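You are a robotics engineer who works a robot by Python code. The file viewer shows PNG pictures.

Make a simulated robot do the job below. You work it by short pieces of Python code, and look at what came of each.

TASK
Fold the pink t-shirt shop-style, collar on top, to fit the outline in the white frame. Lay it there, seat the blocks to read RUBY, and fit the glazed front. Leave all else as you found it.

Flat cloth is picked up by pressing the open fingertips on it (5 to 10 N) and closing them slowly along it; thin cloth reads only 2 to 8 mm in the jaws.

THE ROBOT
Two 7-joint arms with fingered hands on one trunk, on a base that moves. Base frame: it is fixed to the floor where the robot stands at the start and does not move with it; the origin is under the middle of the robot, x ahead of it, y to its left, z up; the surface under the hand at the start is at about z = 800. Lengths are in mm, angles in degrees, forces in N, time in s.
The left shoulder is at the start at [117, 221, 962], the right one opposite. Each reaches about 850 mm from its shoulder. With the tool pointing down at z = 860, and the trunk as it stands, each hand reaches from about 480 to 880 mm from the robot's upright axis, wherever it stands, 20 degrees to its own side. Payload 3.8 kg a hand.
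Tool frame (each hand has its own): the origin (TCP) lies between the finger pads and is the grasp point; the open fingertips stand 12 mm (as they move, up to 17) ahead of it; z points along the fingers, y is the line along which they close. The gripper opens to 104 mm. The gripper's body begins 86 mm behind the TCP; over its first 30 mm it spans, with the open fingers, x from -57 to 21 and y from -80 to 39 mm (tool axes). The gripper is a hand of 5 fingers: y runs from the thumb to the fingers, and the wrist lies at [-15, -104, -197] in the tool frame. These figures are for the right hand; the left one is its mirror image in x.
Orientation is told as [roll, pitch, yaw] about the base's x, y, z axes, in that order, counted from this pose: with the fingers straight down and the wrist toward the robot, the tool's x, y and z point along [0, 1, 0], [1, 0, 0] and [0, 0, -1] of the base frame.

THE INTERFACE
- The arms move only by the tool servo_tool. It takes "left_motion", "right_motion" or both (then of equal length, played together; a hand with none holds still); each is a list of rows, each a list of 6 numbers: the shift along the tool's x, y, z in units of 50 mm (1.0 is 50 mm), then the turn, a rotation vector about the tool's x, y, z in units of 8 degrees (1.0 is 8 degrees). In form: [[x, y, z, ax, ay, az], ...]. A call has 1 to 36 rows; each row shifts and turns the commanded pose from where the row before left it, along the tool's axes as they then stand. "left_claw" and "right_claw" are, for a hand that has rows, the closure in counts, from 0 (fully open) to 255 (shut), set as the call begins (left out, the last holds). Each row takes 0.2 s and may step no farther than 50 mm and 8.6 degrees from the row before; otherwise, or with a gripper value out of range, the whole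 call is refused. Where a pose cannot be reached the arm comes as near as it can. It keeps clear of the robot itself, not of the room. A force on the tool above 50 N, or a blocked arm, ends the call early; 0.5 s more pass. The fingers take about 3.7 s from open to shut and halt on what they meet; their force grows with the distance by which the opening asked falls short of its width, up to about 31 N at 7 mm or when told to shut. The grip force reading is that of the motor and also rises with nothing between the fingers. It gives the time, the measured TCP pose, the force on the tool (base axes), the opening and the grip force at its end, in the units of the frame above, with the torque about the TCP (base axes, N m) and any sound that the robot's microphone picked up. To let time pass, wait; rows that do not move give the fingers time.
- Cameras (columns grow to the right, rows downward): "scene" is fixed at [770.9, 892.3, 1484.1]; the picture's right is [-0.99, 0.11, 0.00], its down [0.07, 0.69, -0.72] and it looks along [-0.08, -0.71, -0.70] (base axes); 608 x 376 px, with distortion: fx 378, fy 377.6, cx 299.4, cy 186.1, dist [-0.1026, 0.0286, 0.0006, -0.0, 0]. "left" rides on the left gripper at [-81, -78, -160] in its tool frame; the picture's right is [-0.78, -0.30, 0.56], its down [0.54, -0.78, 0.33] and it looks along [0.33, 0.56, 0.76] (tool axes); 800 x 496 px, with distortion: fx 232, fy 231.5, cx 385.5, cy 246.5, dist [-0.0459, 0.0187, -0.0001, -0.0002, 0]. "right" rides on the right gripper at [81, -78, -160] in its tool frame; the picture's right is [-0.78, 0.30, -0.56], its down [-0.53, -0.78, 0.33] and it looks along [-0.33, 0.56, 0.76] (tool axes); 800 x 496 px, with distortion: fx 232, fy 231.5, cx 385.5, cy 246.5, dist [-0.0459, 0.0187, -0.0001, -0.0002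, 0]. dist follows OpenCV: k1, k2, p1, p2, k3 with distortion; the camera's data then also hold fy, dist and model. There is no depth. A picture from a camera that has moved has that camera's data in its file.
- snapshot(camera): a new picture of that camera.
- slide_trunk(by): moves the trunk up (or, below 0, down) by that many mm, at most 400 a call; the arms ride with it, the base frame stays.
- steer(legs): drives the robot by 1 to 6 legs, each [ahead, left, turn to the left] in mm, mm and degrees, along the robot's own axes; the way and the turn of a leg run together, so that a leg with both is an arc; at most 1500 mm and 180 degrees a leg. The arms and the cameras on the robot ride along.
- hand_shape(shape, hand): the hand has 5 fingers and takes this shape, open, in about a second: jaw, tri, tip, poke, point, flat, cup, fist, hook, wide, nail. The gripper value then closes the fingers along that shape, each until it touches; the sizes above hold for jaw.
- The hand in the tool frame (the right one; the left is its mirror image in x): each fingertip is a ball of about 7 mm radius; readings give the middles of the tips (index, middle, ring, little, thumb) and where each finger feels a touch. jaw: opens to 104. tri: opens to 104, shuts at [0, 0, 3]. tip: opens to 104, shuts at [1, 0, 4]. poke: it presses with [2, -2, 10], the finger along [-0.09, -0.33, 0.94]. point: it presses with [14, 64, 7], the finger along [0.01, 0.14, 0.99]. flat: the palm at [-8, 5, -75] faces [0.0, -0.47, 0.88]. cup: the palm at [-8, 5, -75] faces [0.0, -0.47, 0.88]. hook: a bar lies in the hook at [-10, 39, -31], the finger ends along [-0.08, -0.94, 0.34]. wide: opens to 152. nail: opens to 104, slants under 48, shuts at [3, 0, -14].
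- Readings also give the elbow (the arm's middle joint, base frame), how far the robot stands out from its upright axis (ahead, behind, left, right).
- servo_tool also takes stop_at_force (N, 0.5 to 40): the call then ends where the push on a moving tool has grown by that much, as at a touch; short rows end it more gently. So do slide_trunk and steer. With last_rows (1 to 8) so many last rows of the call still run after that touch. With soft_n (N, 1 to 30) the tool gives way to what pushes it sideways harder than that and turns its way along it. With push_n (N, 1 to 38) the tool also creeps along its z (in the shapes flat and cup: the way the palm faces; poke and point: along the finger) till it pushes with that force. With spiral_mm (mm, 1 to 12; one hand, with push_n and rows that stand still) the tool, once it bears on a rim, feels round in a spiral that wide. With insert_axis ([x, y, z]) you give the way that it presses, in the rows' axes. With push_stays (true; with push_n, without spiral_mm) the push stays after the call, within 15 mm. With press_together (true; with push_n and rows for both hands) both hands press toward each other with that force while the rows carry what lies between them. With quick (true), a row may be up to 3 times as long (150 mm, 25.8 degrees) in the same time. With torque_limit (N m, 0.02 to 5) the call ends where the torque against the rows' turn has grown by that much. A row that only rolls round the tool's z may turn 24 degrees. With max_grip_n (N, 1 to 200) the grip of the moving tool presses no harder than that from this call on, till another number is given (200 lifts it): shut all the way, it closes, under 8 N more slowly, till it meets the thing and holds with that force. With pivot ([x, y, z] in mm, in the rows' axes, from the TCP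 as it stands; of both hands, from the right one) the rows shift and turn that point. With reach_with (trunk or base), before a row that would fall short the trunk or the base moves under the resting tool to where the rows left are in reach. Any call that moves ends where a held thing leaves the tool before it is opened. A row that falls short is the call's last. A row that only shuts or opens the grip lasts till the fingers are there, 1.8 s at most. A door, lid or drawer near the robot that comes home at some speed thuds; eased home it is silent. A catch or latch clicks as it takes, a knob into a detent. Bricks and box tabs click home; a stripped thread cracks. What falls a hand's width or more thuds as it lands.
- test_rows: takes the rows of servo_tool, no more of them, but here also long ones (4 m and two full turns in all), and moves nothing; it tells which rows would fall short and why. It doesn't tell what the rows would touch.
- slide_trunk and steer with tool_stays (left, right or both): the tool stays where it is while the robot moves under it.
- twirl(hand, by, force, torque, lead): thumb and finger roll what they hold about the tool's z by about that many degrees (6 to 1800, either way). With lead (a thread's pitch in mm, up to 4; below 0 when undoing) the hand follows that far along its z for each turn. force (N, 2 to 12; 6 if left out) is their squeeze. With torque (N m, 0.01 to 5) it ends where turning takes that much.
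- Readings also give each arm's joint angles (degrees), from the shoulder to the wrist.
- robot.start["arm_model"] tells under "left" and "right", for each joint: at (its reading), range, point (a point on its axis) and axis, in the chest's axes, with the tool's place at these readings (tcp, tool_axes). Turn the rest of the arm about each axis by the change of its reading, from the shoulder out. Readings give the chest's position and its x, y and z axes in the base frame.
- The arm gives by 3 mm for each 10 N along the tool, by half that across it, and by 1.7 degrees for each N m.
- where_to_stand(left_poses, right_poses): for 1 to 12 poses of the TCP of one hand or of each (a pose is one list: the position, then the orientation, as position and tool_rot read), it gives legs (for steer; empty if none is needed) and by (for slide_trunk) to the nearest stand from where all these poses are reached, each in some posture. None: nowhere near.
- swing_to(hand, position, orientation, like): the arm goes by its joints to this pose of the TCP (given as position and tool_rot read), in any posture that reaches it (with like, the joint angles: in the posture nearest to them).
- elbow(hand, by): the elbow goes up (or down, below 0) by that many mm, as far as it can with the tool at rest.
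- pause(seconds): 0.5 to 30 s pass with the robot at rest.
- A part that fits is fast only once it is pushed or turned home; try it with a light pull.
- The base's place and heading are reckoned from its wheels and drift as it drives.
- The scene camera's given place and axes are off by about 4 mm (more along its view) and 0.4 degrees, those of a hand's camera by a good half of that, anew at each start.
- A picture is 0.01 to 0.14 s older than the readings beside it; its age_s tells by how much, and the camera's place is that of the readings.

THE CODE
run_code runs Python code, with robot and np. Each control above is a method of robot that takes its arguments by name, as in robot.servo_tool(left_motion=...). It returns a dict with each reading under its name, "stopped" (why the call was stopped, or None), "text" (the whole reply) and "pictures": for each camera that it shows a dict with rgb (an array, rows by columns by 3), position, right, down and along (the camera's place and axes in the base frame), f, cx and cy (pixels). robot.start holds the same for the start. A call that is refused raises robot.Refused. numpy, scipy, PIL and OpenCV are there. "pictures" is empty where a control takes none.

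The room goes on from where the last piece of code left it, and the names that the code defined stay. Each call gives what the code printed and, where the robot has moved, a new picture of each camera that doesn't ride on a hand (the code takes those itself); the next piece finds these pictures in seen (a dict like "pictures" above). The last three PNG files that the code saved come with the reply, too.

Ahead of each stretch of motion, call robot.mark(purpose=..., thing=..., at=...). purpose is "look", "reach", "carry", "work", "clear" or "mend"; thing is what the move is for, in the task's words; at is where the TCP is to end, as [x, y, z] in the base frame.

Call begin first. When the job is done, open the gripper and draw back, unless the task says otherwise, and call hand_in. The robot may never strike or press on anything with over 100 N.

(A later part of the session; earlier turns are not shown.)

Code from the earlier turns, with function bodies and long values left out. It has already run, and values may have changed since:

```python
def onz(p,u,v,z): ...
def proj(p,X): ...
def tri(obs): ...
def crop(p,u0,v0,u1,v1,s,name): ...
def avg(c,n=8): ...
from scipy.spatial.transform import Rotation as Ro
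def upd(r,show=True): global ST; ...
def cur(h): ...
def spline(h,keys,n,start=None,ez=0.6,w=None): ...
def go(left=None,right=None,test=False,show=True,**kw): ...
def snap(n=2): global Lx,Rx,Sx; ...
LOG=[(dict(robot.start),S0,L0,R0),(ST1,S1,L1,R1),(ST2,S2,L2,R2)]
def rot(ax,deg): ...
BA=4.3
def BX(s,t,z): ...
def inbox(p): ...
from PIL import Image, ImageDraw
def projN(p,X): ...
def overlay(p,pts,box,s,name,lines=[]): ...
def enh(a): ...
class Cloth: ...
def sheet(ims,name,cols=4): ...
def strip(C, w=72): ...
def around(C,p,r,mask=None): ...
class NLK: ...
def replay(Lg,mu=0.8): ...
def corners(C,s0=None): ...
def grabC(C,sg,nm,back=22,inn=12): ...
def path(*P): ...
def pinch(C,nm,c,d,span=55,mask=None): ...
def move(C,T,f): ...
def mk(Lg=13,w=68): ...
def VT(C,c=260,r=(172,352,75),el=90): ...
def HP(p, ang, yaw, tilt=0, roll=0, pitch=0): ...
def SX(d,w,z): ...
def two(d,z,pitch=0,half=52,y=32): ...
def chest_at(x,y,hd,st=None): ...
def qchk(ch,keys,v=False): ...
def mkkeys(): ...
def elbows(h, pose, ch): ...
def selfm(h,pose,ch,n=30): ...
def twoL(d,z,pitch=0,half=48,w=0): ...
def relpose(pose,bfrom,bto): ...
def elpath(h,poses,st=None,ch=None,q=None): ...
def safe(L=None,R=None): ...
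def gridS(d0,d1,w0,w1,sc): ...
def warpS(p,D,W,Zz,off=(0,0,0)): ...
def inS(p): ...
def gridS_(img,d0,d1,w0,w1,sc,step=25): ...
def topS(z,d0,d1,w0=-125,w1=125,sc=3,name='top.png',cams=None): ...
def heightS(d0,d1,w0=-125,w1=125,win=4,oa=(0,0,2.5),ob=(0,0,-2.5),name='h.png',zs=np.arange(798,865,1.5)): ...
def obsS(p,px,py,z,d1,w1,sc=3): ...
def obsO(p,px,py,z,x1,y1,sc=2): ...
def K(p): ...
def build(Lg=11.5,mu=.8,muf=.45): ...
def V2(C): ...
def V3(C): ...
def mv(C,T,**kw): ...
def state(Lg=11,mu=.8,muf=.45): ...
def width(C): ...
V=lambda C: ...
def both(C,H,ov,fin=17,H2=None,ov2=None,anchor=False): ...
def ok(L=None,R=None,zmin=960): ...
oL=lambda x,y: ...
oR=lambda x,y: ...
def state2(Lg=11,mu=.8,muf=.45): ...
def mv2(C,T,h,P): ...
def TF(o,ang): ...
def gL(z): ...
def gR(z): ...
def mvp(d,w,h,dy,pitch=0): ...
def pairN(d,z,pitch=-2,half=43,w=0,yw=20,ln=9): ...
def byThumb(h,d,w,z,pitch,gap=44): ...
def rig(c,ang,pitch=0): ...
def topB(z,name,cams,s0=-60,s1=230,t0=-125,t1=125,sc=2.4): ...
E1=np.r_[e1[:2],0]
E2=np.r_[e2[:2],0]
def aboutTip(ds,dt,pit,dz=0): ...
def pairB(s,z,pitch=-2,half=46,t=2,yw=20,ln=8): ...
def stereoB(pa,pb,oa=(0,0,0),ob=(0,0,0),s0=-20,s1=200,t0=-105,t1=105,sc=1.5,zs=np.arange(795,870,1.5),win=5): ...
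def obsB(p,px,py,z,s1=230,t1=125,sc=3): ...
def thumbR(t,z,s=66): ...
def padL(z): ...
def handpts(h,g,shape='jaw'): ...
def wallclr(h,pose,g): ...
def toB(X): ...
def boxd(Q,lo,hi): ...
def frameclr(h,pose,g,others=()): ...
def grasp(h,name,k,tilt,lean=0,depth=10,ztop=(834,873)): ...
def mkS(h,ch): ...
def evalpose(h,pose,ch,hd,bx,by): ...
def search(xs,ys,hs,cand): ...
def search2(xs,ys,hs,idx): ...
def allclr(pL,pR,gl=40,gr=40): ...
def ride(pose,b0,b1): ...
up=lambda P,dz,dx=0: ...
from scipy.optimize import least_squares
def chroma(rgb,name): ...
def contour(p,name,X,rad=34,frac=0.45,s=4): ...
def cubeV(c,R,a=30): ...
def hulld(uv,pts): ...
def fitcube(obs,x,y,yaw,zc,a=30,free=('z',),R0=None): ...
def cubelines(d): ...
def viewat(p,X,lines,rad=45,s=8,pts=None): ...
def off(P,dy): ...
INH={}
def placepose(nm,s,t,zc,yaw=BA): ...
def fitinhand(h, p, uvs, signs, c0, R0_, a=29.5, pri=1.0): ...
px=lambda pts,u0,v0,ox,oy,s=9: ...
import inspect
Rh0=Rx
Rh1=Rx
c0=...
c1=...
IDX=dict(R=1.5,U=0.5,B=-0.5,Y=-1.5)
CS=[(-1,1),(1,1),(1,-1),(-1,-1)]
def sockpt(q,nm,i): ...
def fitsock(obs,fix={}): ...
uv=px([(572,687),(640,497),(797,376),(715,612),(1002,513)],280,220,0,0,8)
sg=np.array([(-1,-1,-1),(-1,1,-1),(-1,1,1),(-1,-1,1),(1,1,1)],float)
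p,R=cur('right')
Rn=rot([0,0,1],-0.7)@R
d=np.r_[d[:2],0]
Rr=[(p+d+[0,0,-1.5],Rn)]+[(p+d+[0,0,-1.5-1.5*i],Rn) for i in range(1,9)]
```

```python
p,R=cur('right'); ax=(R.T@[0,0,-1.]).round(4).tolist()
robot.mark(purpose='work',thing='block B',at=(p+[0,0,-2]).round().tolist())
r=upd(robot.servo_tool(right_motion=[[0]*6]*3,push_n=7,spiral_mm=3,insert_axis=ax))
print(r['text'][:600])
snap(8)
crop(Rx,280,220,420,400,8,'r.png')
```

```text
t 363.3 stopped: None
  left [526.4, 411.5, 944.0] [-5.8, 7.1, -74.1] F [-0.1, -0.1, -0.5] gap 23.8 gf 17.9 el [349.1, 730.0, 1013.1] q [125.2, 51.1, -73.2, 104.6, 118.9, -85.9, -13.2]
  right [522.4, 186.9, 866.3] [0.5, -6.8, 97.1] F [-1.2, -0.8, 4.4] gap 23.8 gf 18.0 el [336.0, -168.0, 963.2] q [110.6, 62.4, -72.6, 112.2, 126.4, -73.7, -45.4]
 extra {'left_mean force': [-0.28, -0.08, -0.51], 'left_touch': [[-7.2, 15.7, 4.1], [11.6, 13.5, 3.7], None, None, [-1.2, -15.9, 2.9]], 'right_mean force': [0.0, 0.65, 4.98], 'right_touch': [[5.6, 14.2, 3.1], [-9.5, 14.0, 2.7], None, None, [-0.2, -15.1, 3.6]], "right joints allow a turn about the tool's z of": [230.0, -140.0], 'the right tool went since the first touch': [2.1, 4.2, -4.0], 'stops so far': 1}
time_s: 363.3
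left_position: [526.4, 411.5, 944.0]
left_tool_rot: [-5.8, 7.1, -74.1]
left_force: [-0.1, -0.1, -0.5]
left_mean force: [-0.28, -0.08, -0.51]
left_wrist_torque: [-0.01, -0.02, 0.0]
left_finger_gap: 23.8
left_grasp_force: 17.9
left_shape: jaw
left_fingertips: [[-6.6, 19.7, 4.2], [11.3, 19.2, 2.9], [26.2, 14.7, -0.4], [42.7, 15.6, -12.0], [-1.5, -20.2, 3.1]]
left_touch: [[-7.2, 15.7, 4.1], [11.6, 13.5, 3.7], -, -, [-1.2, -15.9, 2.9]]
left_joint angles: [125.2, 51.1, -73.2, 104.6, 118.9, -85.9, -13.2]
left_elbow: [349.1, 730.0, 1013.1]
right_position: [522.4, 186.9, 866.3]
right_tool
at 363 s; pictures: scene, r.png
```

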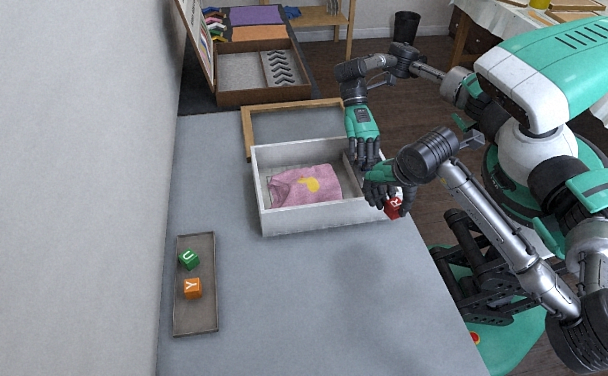

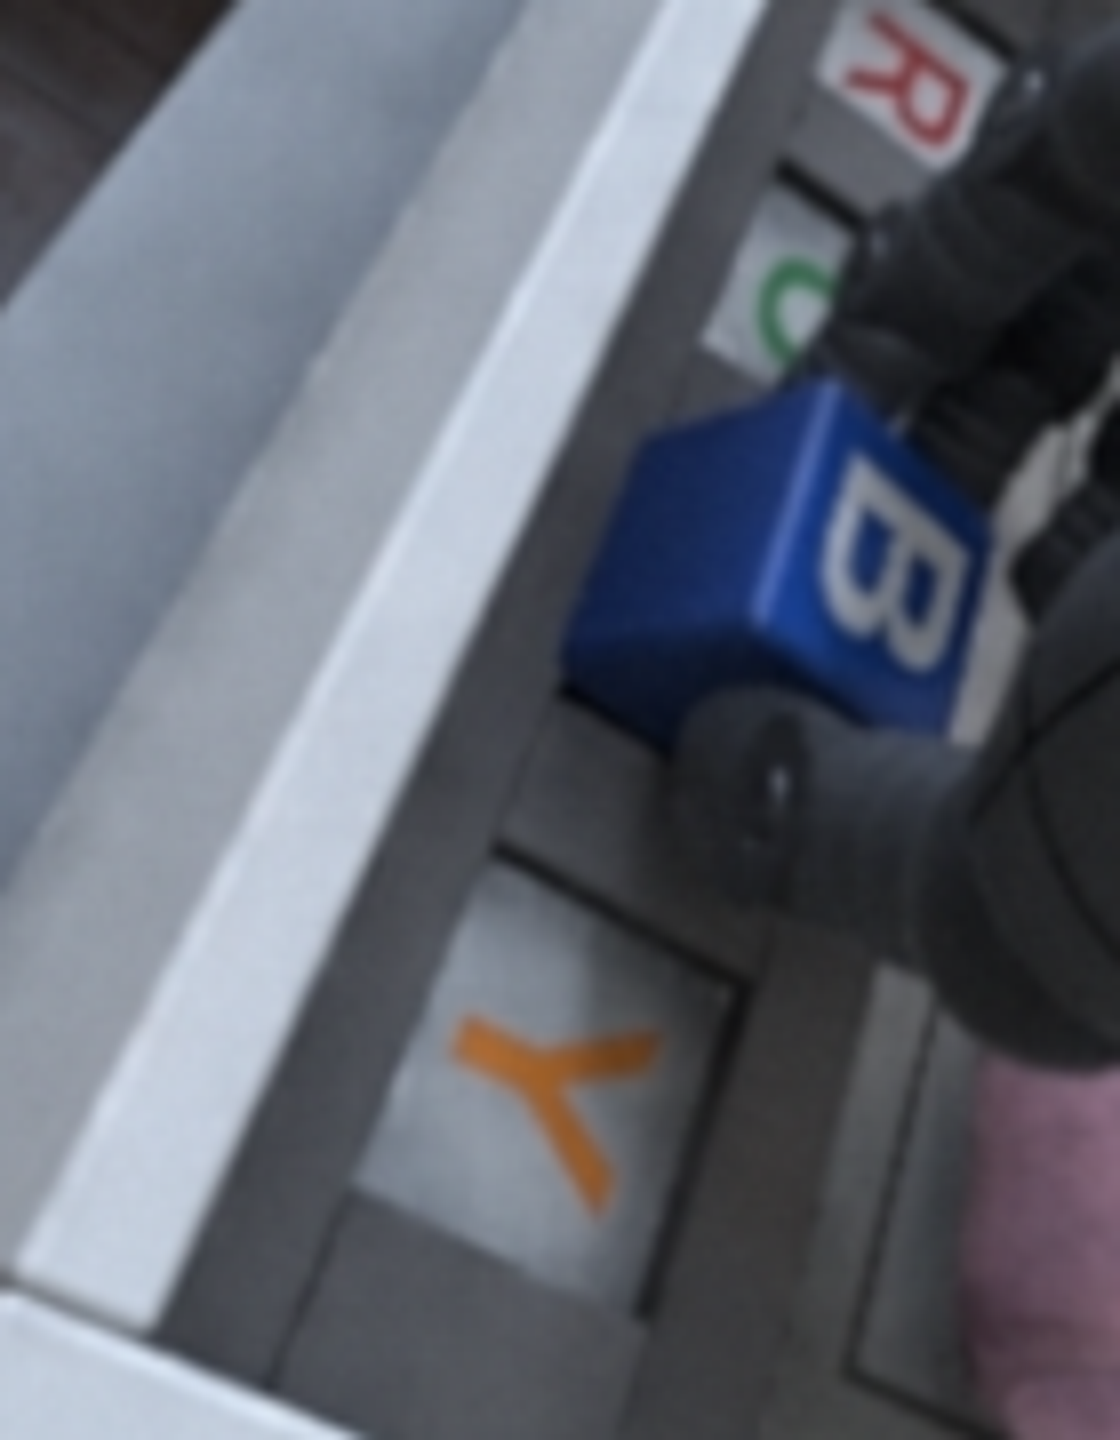

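```python
Rh2=LOG[-2][3]; Rh3=Rx
c2={('Y',0):(515,828),('Y',1):(760,972),('Y',2):(660,1297),('Y',3):(380,1162),('B',0):(672,447),('U',0):(783,175),('U',3):(705,350),('R',3):(815,95)}
c3={('Y',0):(497,842),('Y',1):(750,988),('Y',2):(645,1322),('Y',3):(354,1188),('U',0):(783,158),('U',3):(700,342),('R',3):(815,72)}
qs=fitsock([(Rh0,c0,280,230,8),(Rh1,c1,280,220,8),(Rh2,c2,280,220,8),(Rh3,c3,280,220,8)])
for z in (846,849):
    for p_,c_ in ((Rh2,c2),(Rh3,c3)): fitsock([(p_,c_,280,220,8)],{2:z})
def pnpB(p,pts,sg,u0=280,v0=220,s=8,As=(29,29.5,30),x0=(-68,-24,865)):
    uv=px(pts,u0,v0,0,0,s); sg=np.array(sg,float)
    for a in As:
        def f(q):
            R=Ro.from_rotvec(np.radians(q[3:])).as_matrix(); V_=q[:3]+(sg*a/2)@R.T
            return (proj(p,np.array([BX(*v) for v in V_]))-uv).ravel()
        o=least_squares(f,[*x0,0,0,0]); R=Ro.from_rotvec(np.radians(o.x[3:])).as_matrix()
        print(a,o.x.round(1),o.fun.round(1)); print('   bottom',(o.x[:3]+np.array([(-1,-1,-1),(-1,1,-1),(1,1,-1),(1,-1,-1)])*a/2@R.T).round(1).tolist())
pnpB(Rh2,[(578,690),(655,490),(803,376),(725,612),(1002,513)],sg)
pnpB(Rh3,[(560,668),(645,435),(835,373),(755,620),(1002,520)],sg)
crop(Rx,335,255,415,335,14,'r.png')
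crop(Sx,335,140,405,200,14,'s.png')
```

```text
[-68.04  -2.68 850.    47.55  31.32   0.13] rms 0.49
[-65.83   0.4  846.    48.71  32.33  -0.1 ] rms 0.4
[-66.63   0.58 846.    48.78  31.94   0.23] rms 0.32
[-67.24  -1.86 849.    47.86  31.77  -0.1 ] rms 0.4
[-67.98  -1.58 849.    47.92  31.38   0.23] rms 0.32
29 [-66.8 -24.9 860.   -1.9  -0.8   1.2] [ 0.   0.7  0.2 -1.  -0.6  0.5  0.2 -0.6  0.1  0.3]
   bottom [[-80.8, -40.1, 845.9], [-81.4, -11.2, 844.9], [-52.4, -10.5, 845.2], [-51.8, -39.5, 846.2]]
29.5 [-65.4 -23.  857.3  -1.9  -0.8   1.2] [ 0.   0.7  0.2 -1.  -0.6  0.5  0.2 -0.6  0.1  0.3]
   bottom [[-79.7, -38.6, 842.9], [-80.3, -9.1, 841.9], [-50.8, -8.5, 842.3], [-50.2, -38.0, 843.3]]
30 [-64.  -21.2 854.6  -1.9  -0.8   1.2] [ 0.   0.7  0.2 -1.  -0.6  0.5  0.2 -0.6  0.1  0.3]
   bottom [[-78.5, -37.1, 839.9], [-79.2, -7.1, 838.9], [-49.2, -6.4, 839.3], [-48.5, -36.4, 840.3]]
29 [-67.8 -22.9 860.    0.6  12.    3.1] [-0.  -0.3 -0.   0.1 -0.4 -0.   0.2  0.1  0.2  0.1]
   bottom [[-84.2, -38.1, 848.6], [-85.7, -9.2, 849.1], [-57.4, -7.6, 843.1], [-55.9, -36.5, 842.6]]
29.5 [-66.5 -21.2 857.3   0.6  12.    3.1] [-0.  -0.3 -0.   0.1 -0.4 -0.   0.2  0.1  0.2  0.1]
   bottom [[-83.2, -36.7, 845.7], [-84.8, -7.2, 846.2], [-55.9, -5.6, 840.1], [-54.4, -35.0, 839.6]]
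30 [-65.2 -19.5 854.6   0.6  12.    3.1] [-0.  -0.3 -0.   0.1 -0.4 -0.   0.2  0.1  0.2  0.1]
   bottom [[-82.2, -35.2, 842.8], [-83.8, -5.3, 843.3], [-54.5, -3.6, 837.1], [-52.9, -33.6, 836.6]]
at 363 s; pictures: r.png, s.png
```

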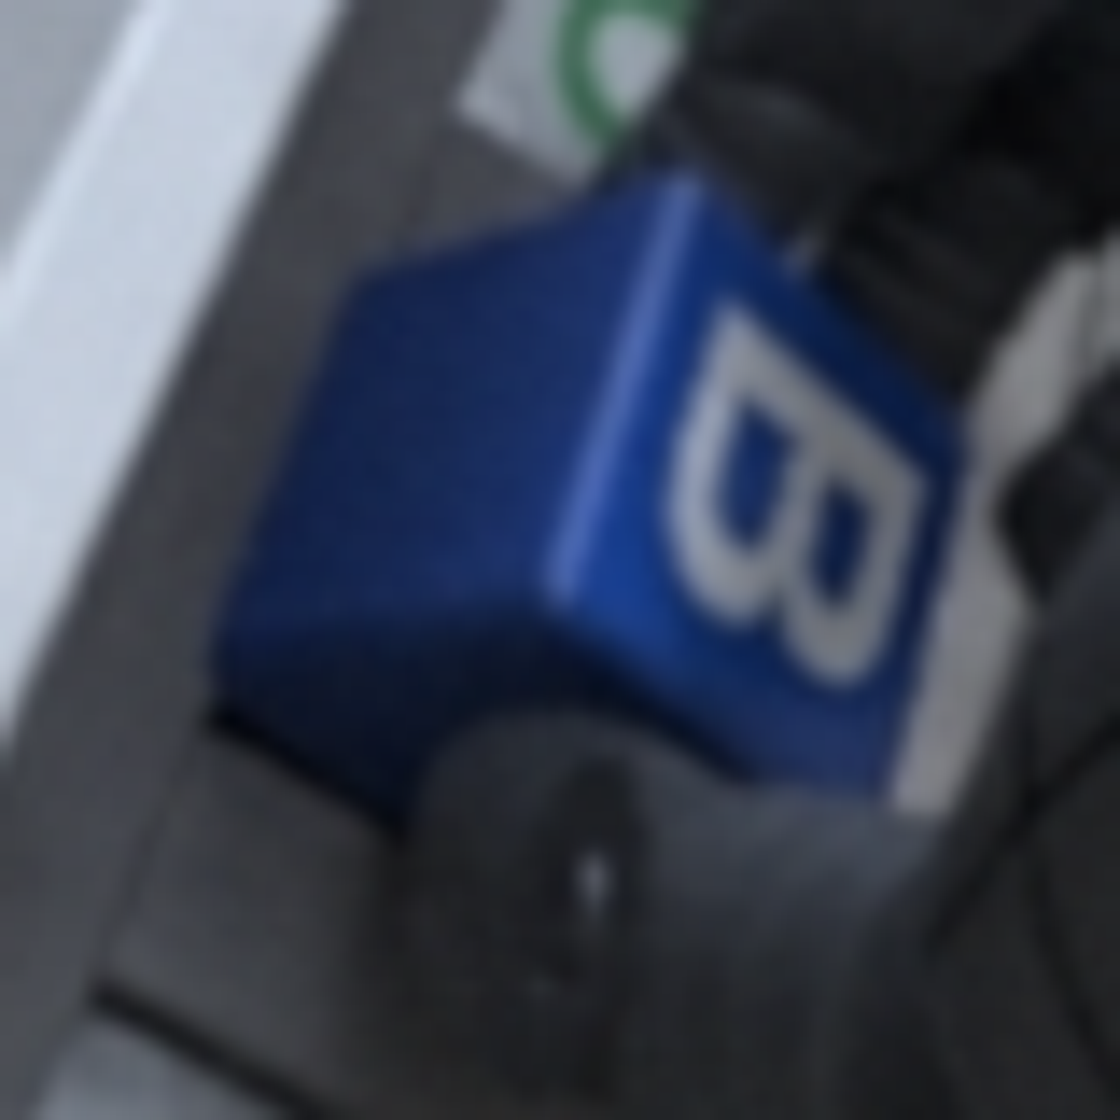

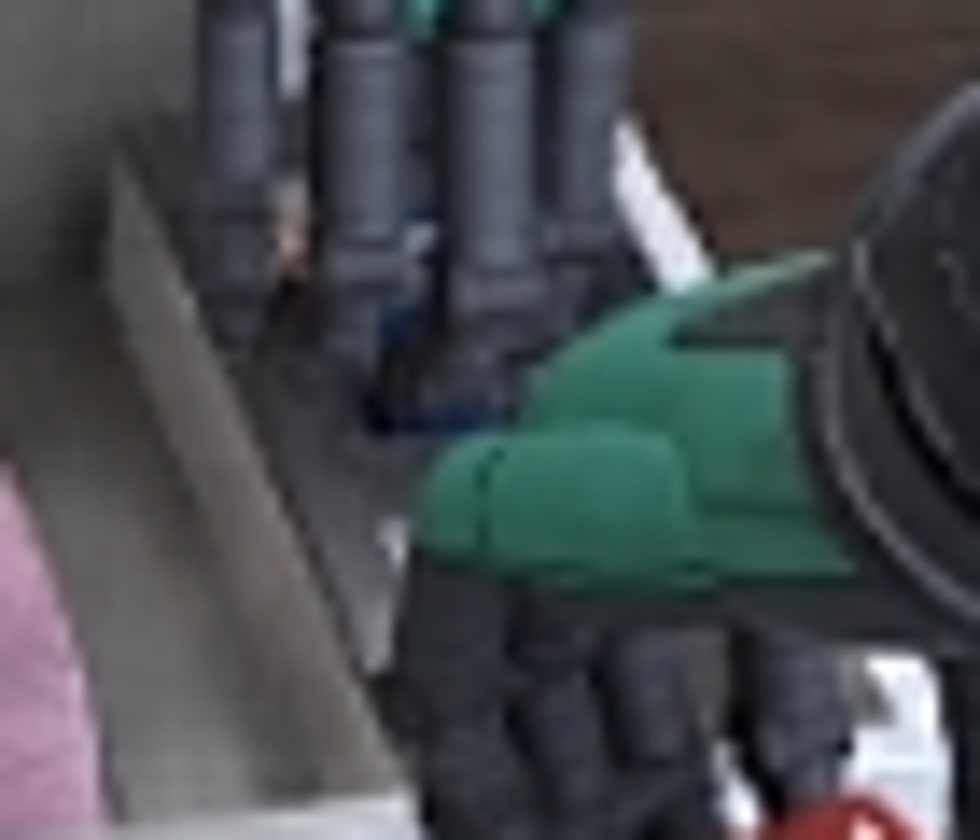

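```python
def Bworld(q):
    RB=rot([0,0,1],BA); return BX(*q[:3]), RB@Ro.from_rotvec(np.radians(q[3:])).as_matrix()
def setinh(nm,h,q):
    c,Rb=Bworld(np.array(q,float)); p,R=cur(h); INH[nm]=(R.T@(c-p),R.T@Rb); print(nm,INH[nm][0].round(1))
setinh('B','right',[-68.0,-23.2,860.5,0.6,12,3.1])
pB2=placepose('B',-68.0,-26.2,866.3,BA+0.15)
print(pB2[0],cur('right')[0],frameclr('right',pB2,26), Ro.from_matrix(pB2[1]@cur('right')[1].T).as_rotvec(degrees=True))
p,R=cur('right')
Rr=spline('right',[(p+[0,0,3.5],R),pB2],6,w=[1,3])
ok(None,Rr); print(allclr(cur('left'),pB2,26,26))
_=go(None,Rr,test=True)
```

```text
B [-1.5 -1.5  5.6]
[521.48522956 183.98603751 871.66164001] [522.4 186.9 866.3] 19.235271453865774 [  0.31715236 -12.01066551  -2.9505501 ]
right err 0.0 lowest elbow [ 337. -168.  964.] max y -168.0 end [ 304. -187.  976.] q end [117.  70. -77. 122. 121. -64. -46.] max q4 122.0
138.61948687685756
every row is in reach
right fingertips at the last pose, as now bent (base frame): [[516.0, 203.0, 867.0], [531.0, 205.0, 870.0], [548.0, 200.0, 877.0], [561.0, 202.0, 892.0], [525.0, 164.0, 865.0]]
right_motion max step 1.9 3.5
at 363 s; pictures: scene
```

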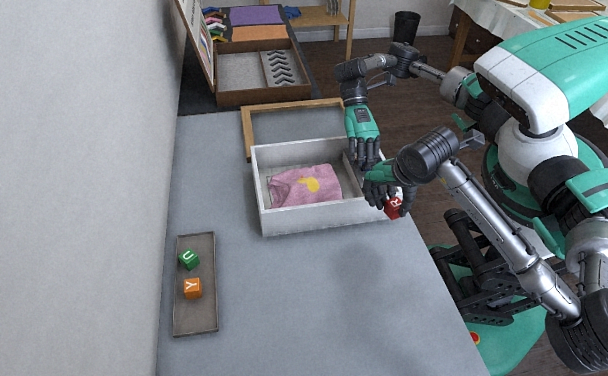

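```python
robot.mark(purpose='mend',thing='block B',at=pB2[0].round().tolist())
pB2=up(pB2,1.2)
Rr=spline('right',[(p+[0,0,4.5],R),pB2],6,w=[1,3])
go(None,Rr)
snap(12); Rh4=Rx
crop(Rx,280,200,440,400,7,'r.png')
```

```text
t 365.0 stopped: None
  left [526.6, 411.6, 943.9] [-5.8, 7.1, -74.1] F [-0.1, 0.0, -0.6] gap 23.8 gf 18.0 el [349.1, 730.0, 1013.1] q [125.2, 51.1, -73.2, 104.6, 118.9, -85.9, -13.2]
  right [522.1, 184.6, 871.8] [-11.4, -6.1, 95.8] F [-1.0, 0.5, 0.9] gap 23.8 gf 18.3 el [308.0, -185.1, 965.0] q [110.4, 68.9, -70.4, 121.8, 119.3, -65.8, -45.1]
 extra {'left_touch': [[-6.7, 15.7, 4.4], [11.2, 13.5, 3.6], None, None, [-0.3, -16.0, 1.6]], 'right_touch': [[6.6, 14.0, 2.6], [-9.9, 14.0, 2.5], None, None, [1.0, -16.5, 3.4]], "right joints allow a turn about the tool's z of": [60.0, -150.0], 'stops so far': 1}
at 365 s; pictures: scene, r.png
```

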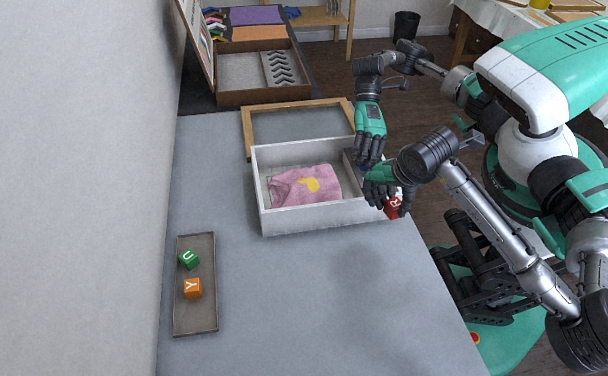

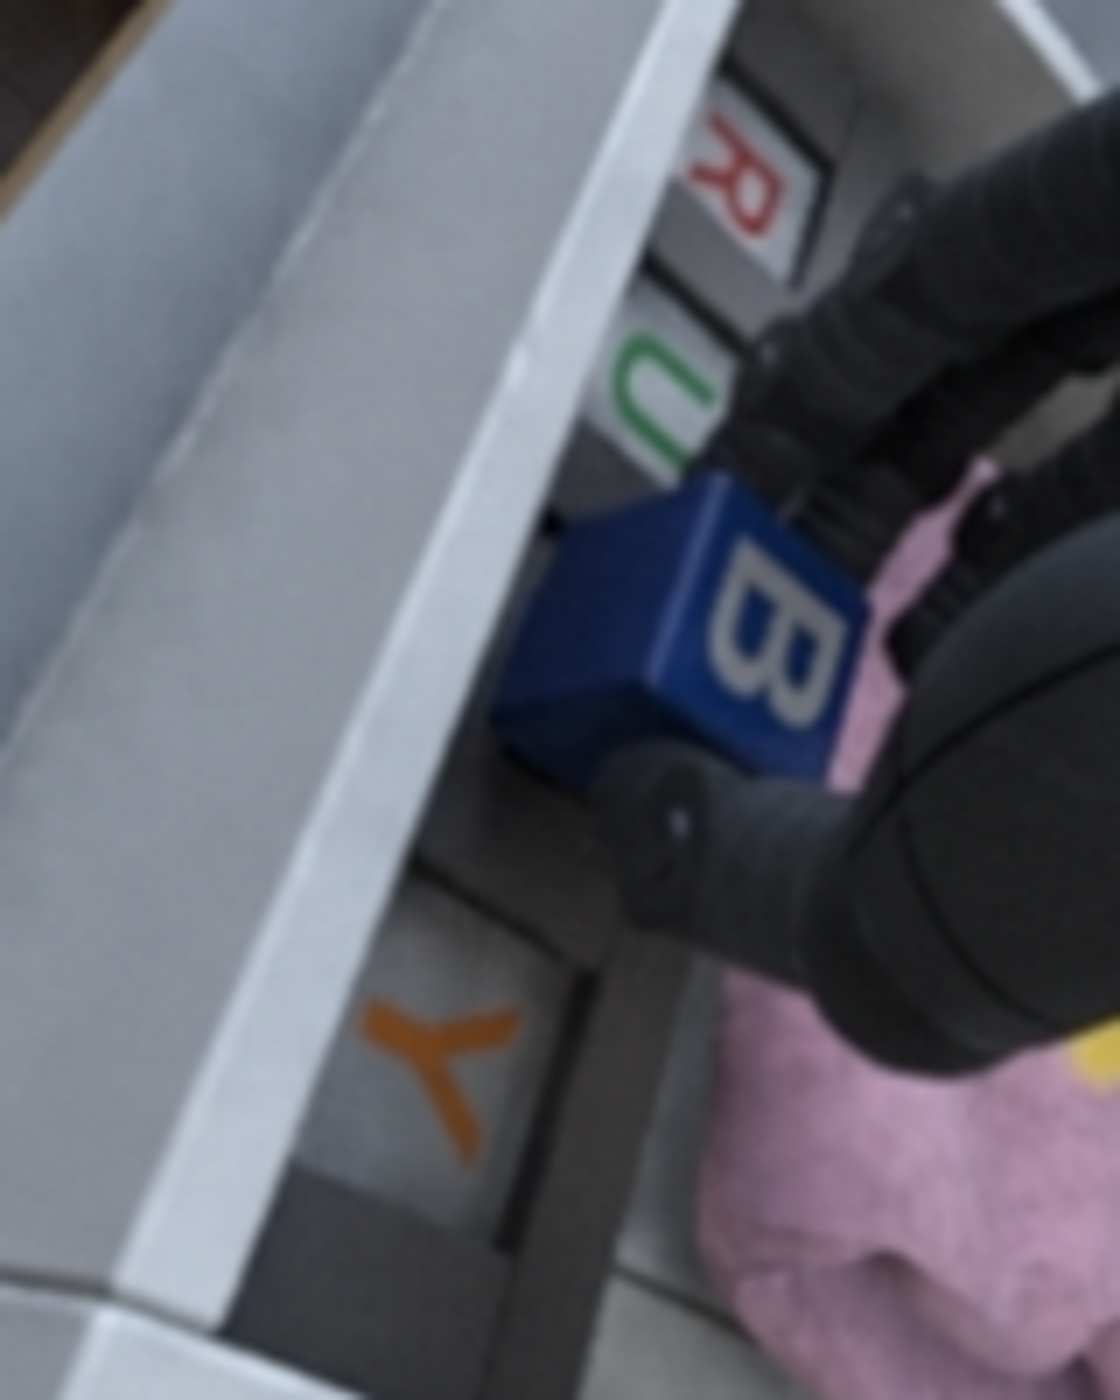

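```python
c4={('Y',1):(600,975),('Y',2):(513,1255),('R',1):(835,172),('R',2):(797,290)}
qs=fitsock([(Rh0,c0,280,230,8),(Rh1,c1,280,220,8),(Rh2,c2,280,220,8),(Rh3,c3,280,220,8),(Rh4,c4,280,200,7)])
q4=fitsock([(Rh4,c4,280,200,7)],{2:qs[2],3:qs[3],4:qs[4]})
pnpB(Rh4,[(490,715),(566,527),(722,468),(650,685),(875,605)],sg,280,200,7,As=(28.5,29,29.5))
def socklines(q): return [[sockpt(q,n,i),sockpt(q,n,(i+1)%4)] for n in 'RUBY' for i in range(4)]
def gam(p,g=0.55):
    q=dict(p); q['rgb']=(255*(np.asarray(p['rgb'])/255.)**g).astype(np.uint8); return q
Image.fromarray(np.ascontiguousarray(overlay(gam(Rh4),[],(325,235,415,355),11,None,socklines(q4)))).save('r.png')
```

```text
[-67.04  -0.86 847.29  48.23  31.62   0.21] rms 0.55
[-67.76  -0.47 847.29  48.23  31.62   0.22] rms 0.44
28.5 [-66.9 -25.4 865.2   1.5  -1.2  -1. ] [-0.3  0.5  0.3 -0.4  0.2  0.5 -0.  -0.4 -0.1 -0.3]
   bottom [[-81.1, -39.1, 850.2], [-80.6, -10.6, 851.0], [-52.1, -11.1, 851.6], [-52.6, -39.6, 850.8]]
29 [-65.  -23.8 862.7   1.5  -1.2  -1. ] [-0.3  0.5  0.3 -0.4  0.2  0.5 -0.  -0.4 -0.1 -0.3]
   bottom [[-79.4, -37.7, 847.6], [-78.9, -8.7, 848.3], [-49.9, -9.2, 848.9], [-50.4, -38.2, 848.2]]
29.5 [-63.  -22.1 860.3   1.5  -1.2  -1. ] [-0.3  0.5  0.3 -0.4  0.2  0.5 -0.  -0.4 -0.1 -0.3]
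   bottom [[-77.7, -36.2, 844.9], [-77.2, -6.8, 845.6], [-47.7, -7.3, 846.3], [-48.2, -36.8, 845.5]]
at 365 s; pictures: r.png
```

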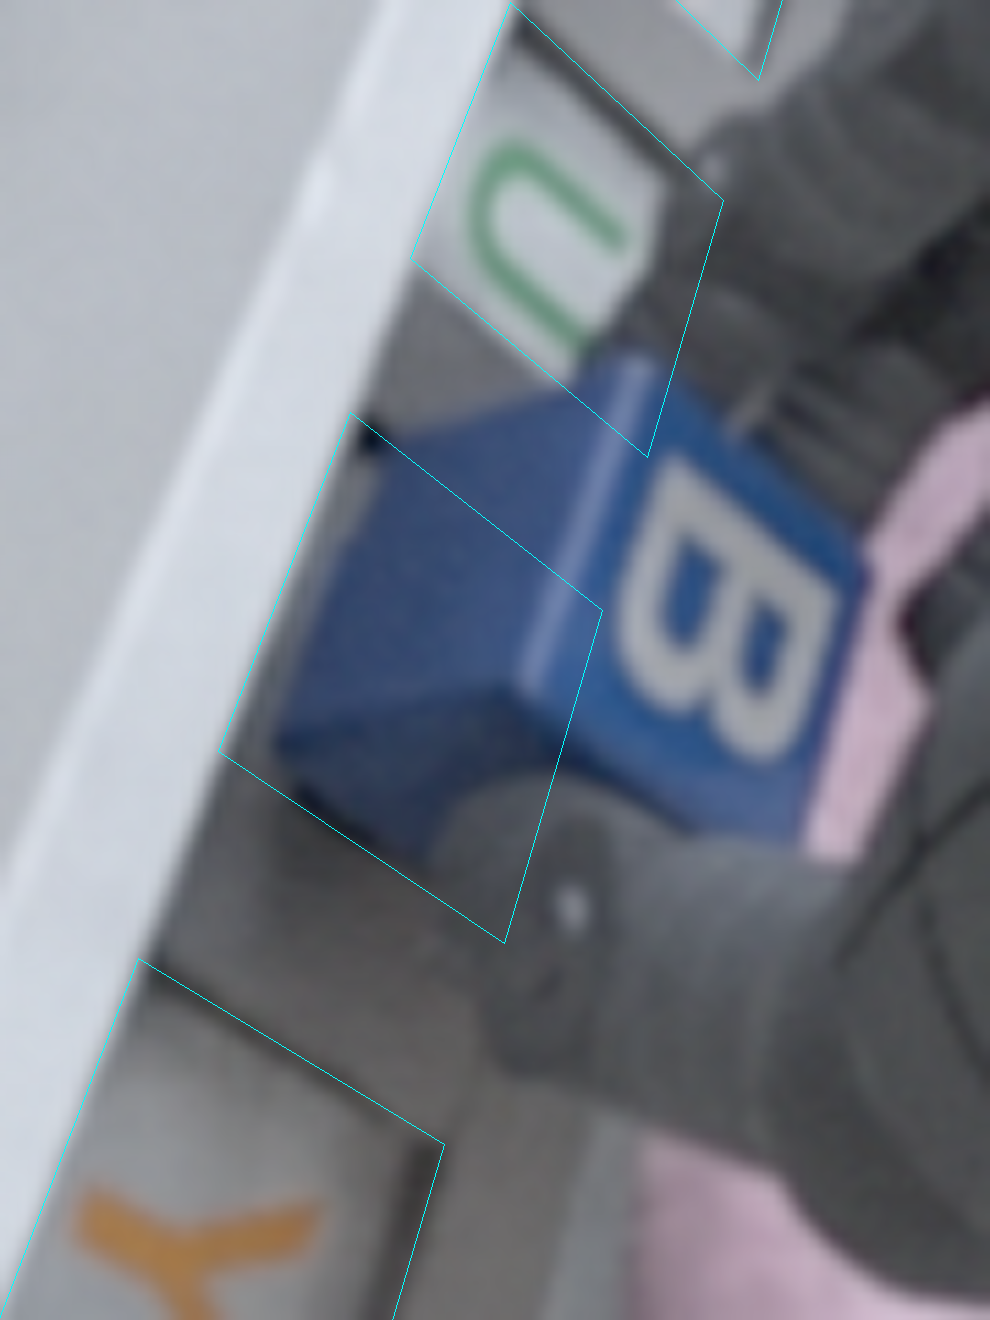

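```python
p,R=cur('right')
Rn=rot([0,0,1],1.0)@R
d=np.r_[(E1*(-1.5))[:2],0]
Rr=[(p+d+[0,0,0],Rn)]+[(p+d+[0,0,-1.5*i],Rn) for i in range(1,9)]
robot.mark(purpose='carry',thing='block B',at=(p+d+[0,0,-7]).round().tolist())
r=go(None,Rr,stop_at_force=5)
snap(12); Rh5=Rx
q5=q4
Image.fromarray(np.ascontiguousarray(overlay(gam(Rh5),[],(325,235,415,355),11,None,socklines(q4)))).save('r.png')
```

```text
t 366.7 stopped: stopped in row 6 (right hand): the force on the tool changed by as much as was asked; the commanded pose now lies on the row's line, as far along as the tool got
  left [526.5, 411.6, 943.9] [-5.8, 7.1, -74.1] F [0.1, 0.0, -0.5] gap 24.1 gf 17.9 el [349.1, 730.0, 1013.1] q [125.2, 51.1, -73.2, 104.6, 118.9, -85.9, -13.2]
  right [521.1, 184.6, 869.3] [-11.4, -6.0, 96.3] F [-1.1, 0.7, 3.1] gap 23.8 gf 17.2 el [308.1, -185.0, 963.8] q [110.0, 68.9, -70.3, 121.8, 119.4, -65.8, -45.8]
 extra {'left_touch': [[-6.7, 14.9, 3.9], [10.9, 14.1, 3.8], None, None, [0.3, -16.1, 2.1]], 'right_touch': [[6.1, 14.6, 2.5], [-9.8, 13.3, 3.7], None, None, [-0.4, -16.8, 2.6]], "right joints allow a turn about the tool's z of": [60.0, -150.0], 'stops so far': 1, 'stopped in row 6 (right hand)': "the force on the tool changed by as much as was asked; the commanded pose now lies on the row's line, as far along as the tool got"}
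at 367 s; pictures: scene, r.png
```

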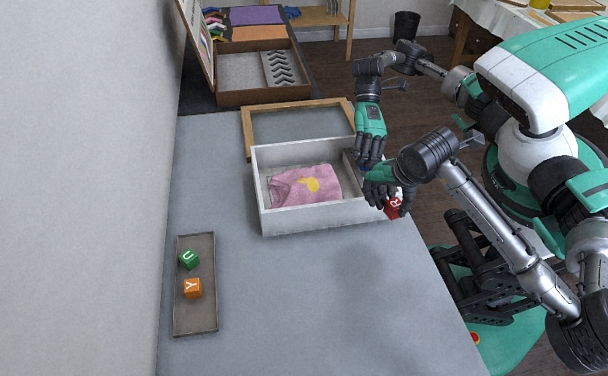

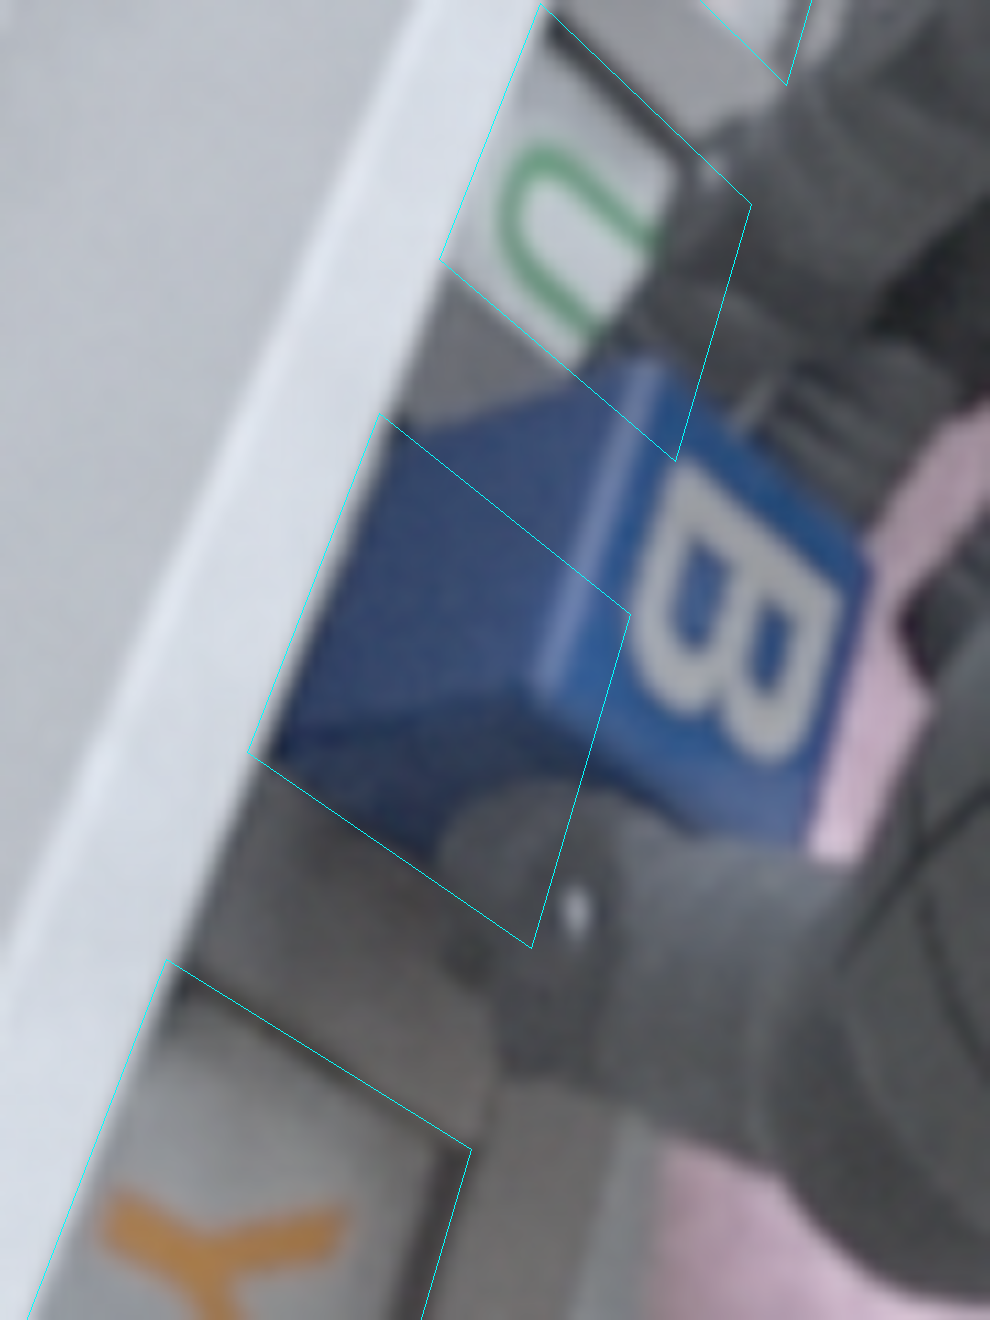

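```python
for e in LOG[-7:]:
    s=e[0]; print(s['time_s'],s['right_position'],s['right_force'],s['right_wrist_torque'])
crop(gam(Rh5),335,255,415,335,14,'r.png')
crop(gam(Rh4),335,255,415,335,14,'r0.png')
u,v=projN(Lx,BX(-67,-25,860)); print(u,v)
crop(gam(Lx,0.7),int(u)-40,int(v)-40,int(u)+40,int(v)+40,12,'l.png')
```

```text
341.0 [521.4, 187.5, 929.6] [-0.8, 0.8, 0.8] [-0.19, -0.13, -0.05]
341.0 [521.4, 187.5, 929.6] [-0.8, 0.8, 0.8] [-0.19, -0.13, -0.05]
344.1 [520.3, 184.0, 878.2] [-1.1, 0.7, 0.8] [-0.18, -0.17, -0.08]
346.2 [520.1, 182.2, 870.8] [-0.7, 0.9, 2.6] [-0.17, -0.15, -0.08]
363.3 [522.4, 186.9, 866.3] [-1.2, -0.8, 4.4] [-0.2, -0.1, -0.05]
365.0 [522.1, 184.6, 871.8] [-1.0, 0.5, 0.9] [-0.17, -0.12, -0.09]
366.7 [521.1, 184.6, 869.3] [-1.1, 0.7, 3.1] [-0.22, -0.18, -0.13]
395.5584954572464 146.81614174414327
at 367 s; pictures: r.png, r0.png, l.png
```

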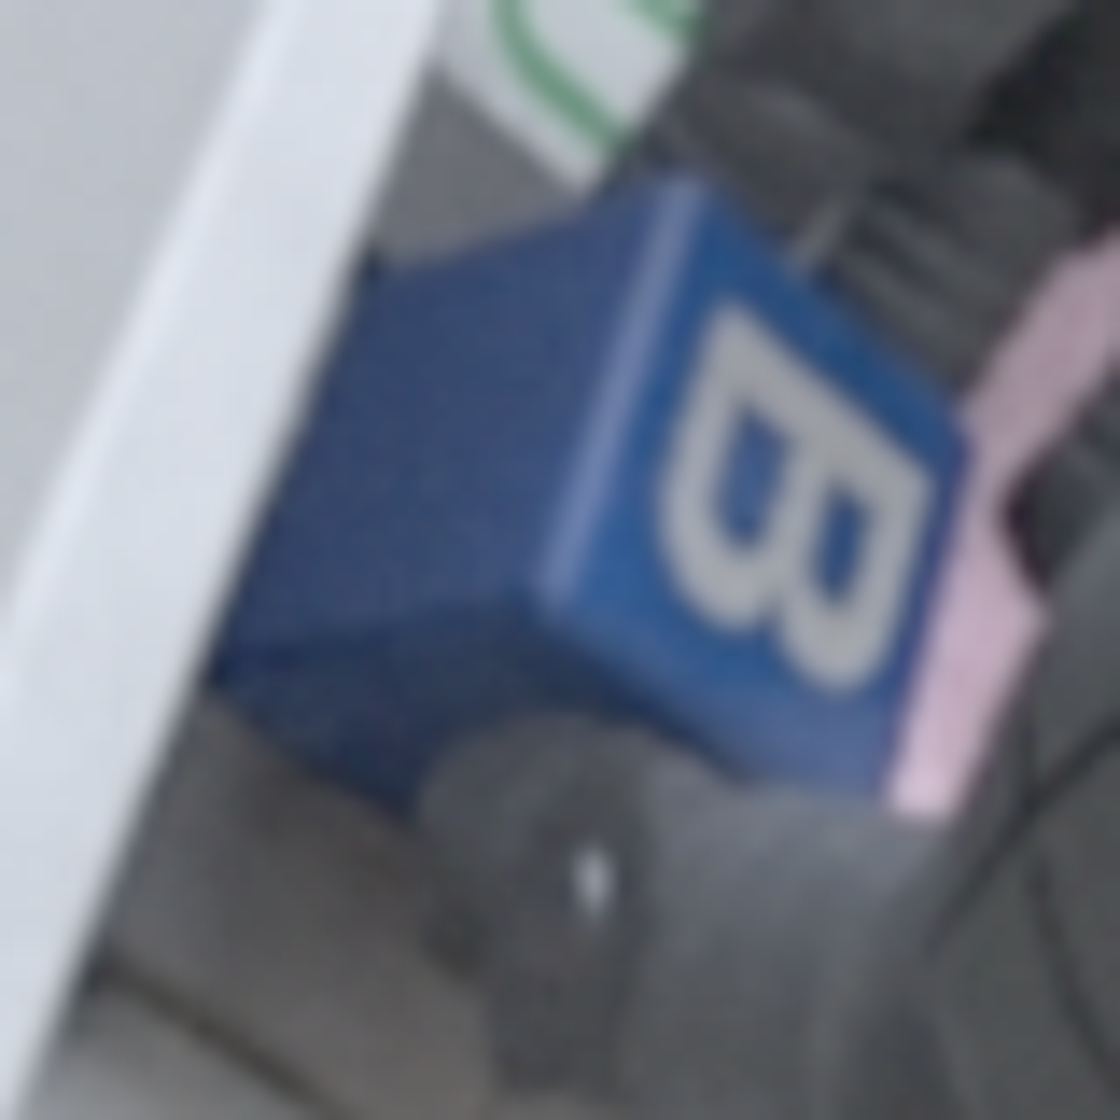

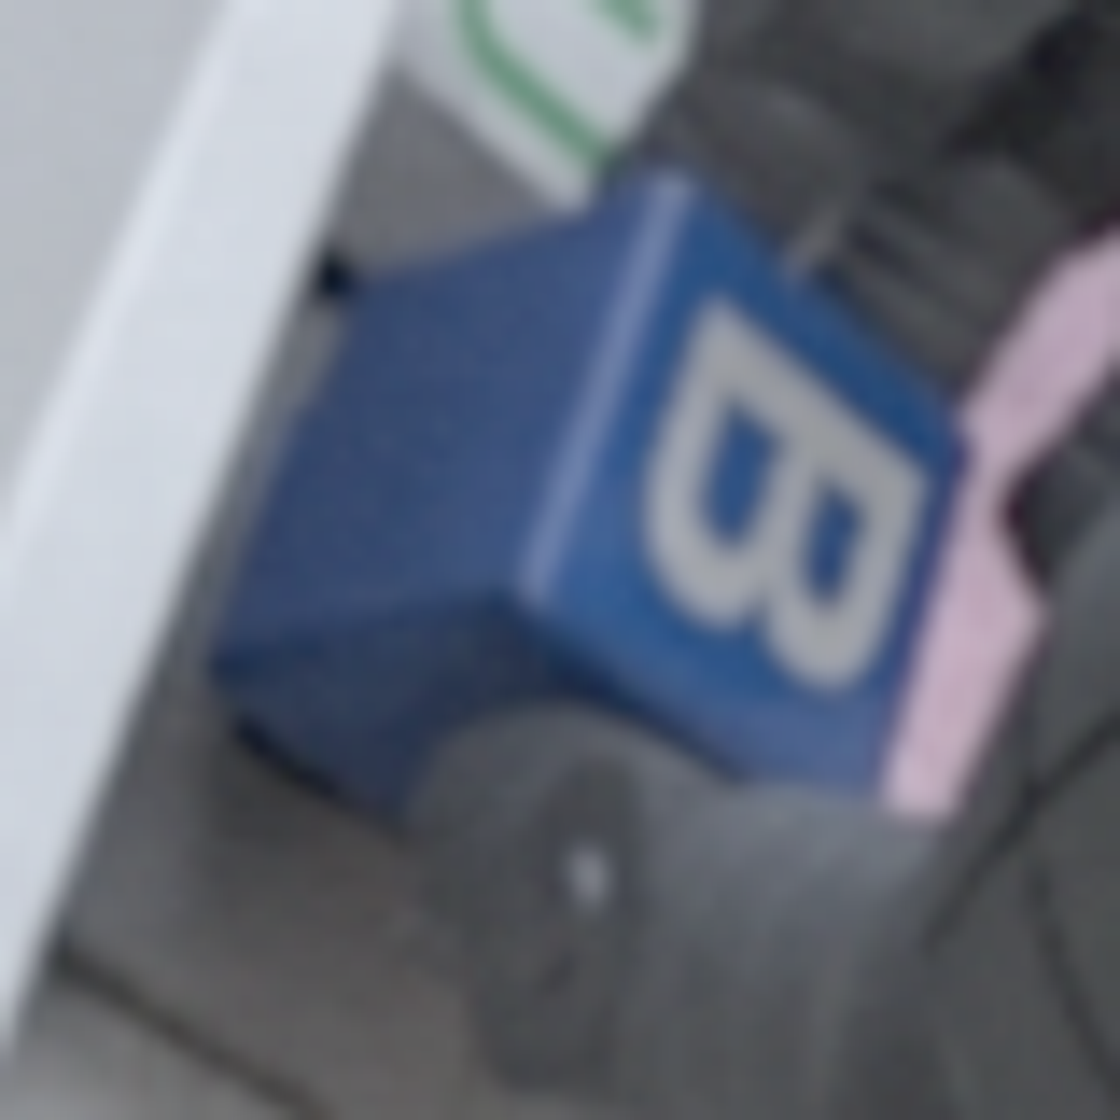

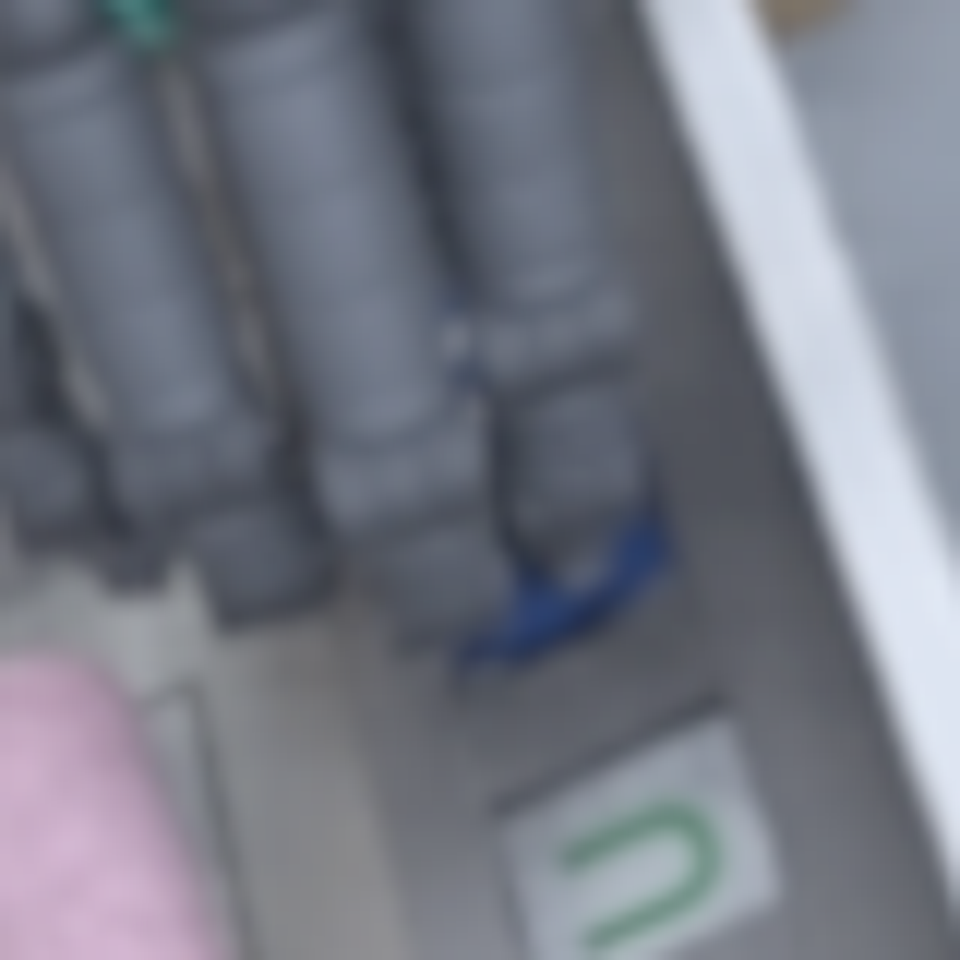

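```python
Lh5=avg('left',30)
crop(gam(Lh5,0.8),385,140,455,220,16,'l.png')
print(inbox(Lh5['position']))
```

```text
[-122.8  244.6 1119.5]
at 367 s; pictures: l.png
```

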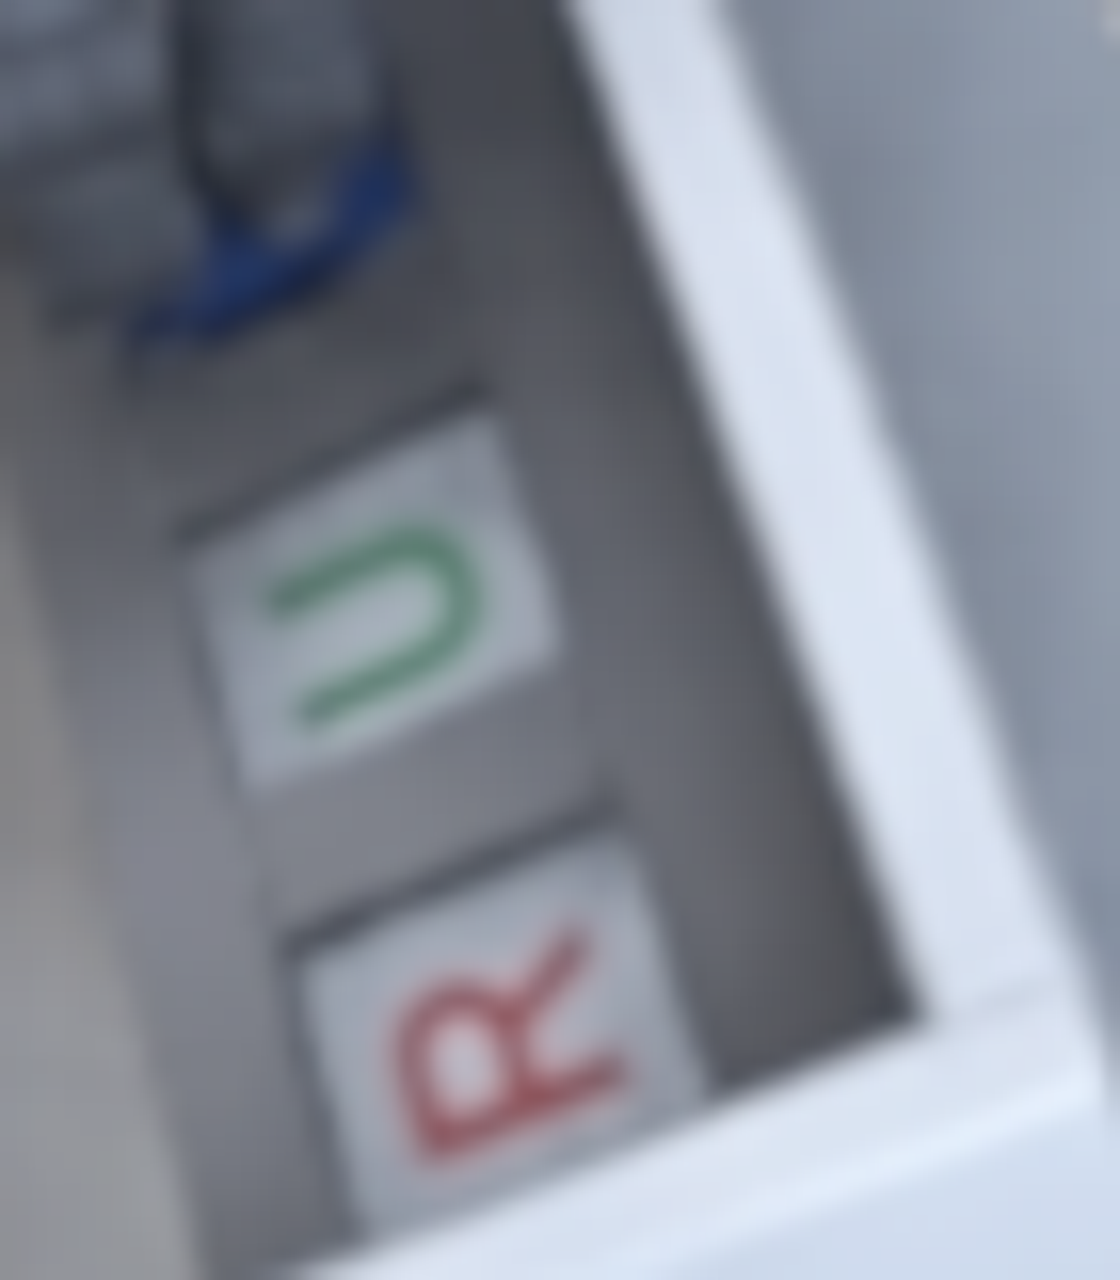

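```python
cl5={('U',0):(567,662),('U',1):(243,800),('U',2):(168,522),('U',3):(482,375),('R',2):(272,935),('R',3):(612,787)}
ql=fitsock([(Lh5,cl5,385,140,16)],{3:48.2})
for pt in px([(130,360),(422,212),(240,335),(330,272)],385,140,0,0,16): print(inbox(onz(Lh5,*pt,ql[2])))
print([inbox(sockpt(ql,'B',i)) for i in range(4)])
Image.fromarray(np.ascontiguousarray(overlay(gam(Lh5,0.8),[],(385,135,445,200),18,None,socklines(ql)))).save('l.png')
```

```text
[-68.28  -3.89 841.62  48.2   33.04  -0.23] rms 0.22
[-52.1 -17.7 841.6]
[-83.7 -18.1 841.6]
[-63.4 -14.3 841.6]
[-73.5 -16.4 841.6]
[array([-84.8, -11.4, 841.6]), array([-51.8, -11.5, 841.6]), array([-51.9, -44.6, 841.6]), array([-85. , -44.4, 841.6])]
at 367 s; pictures: l.png
```

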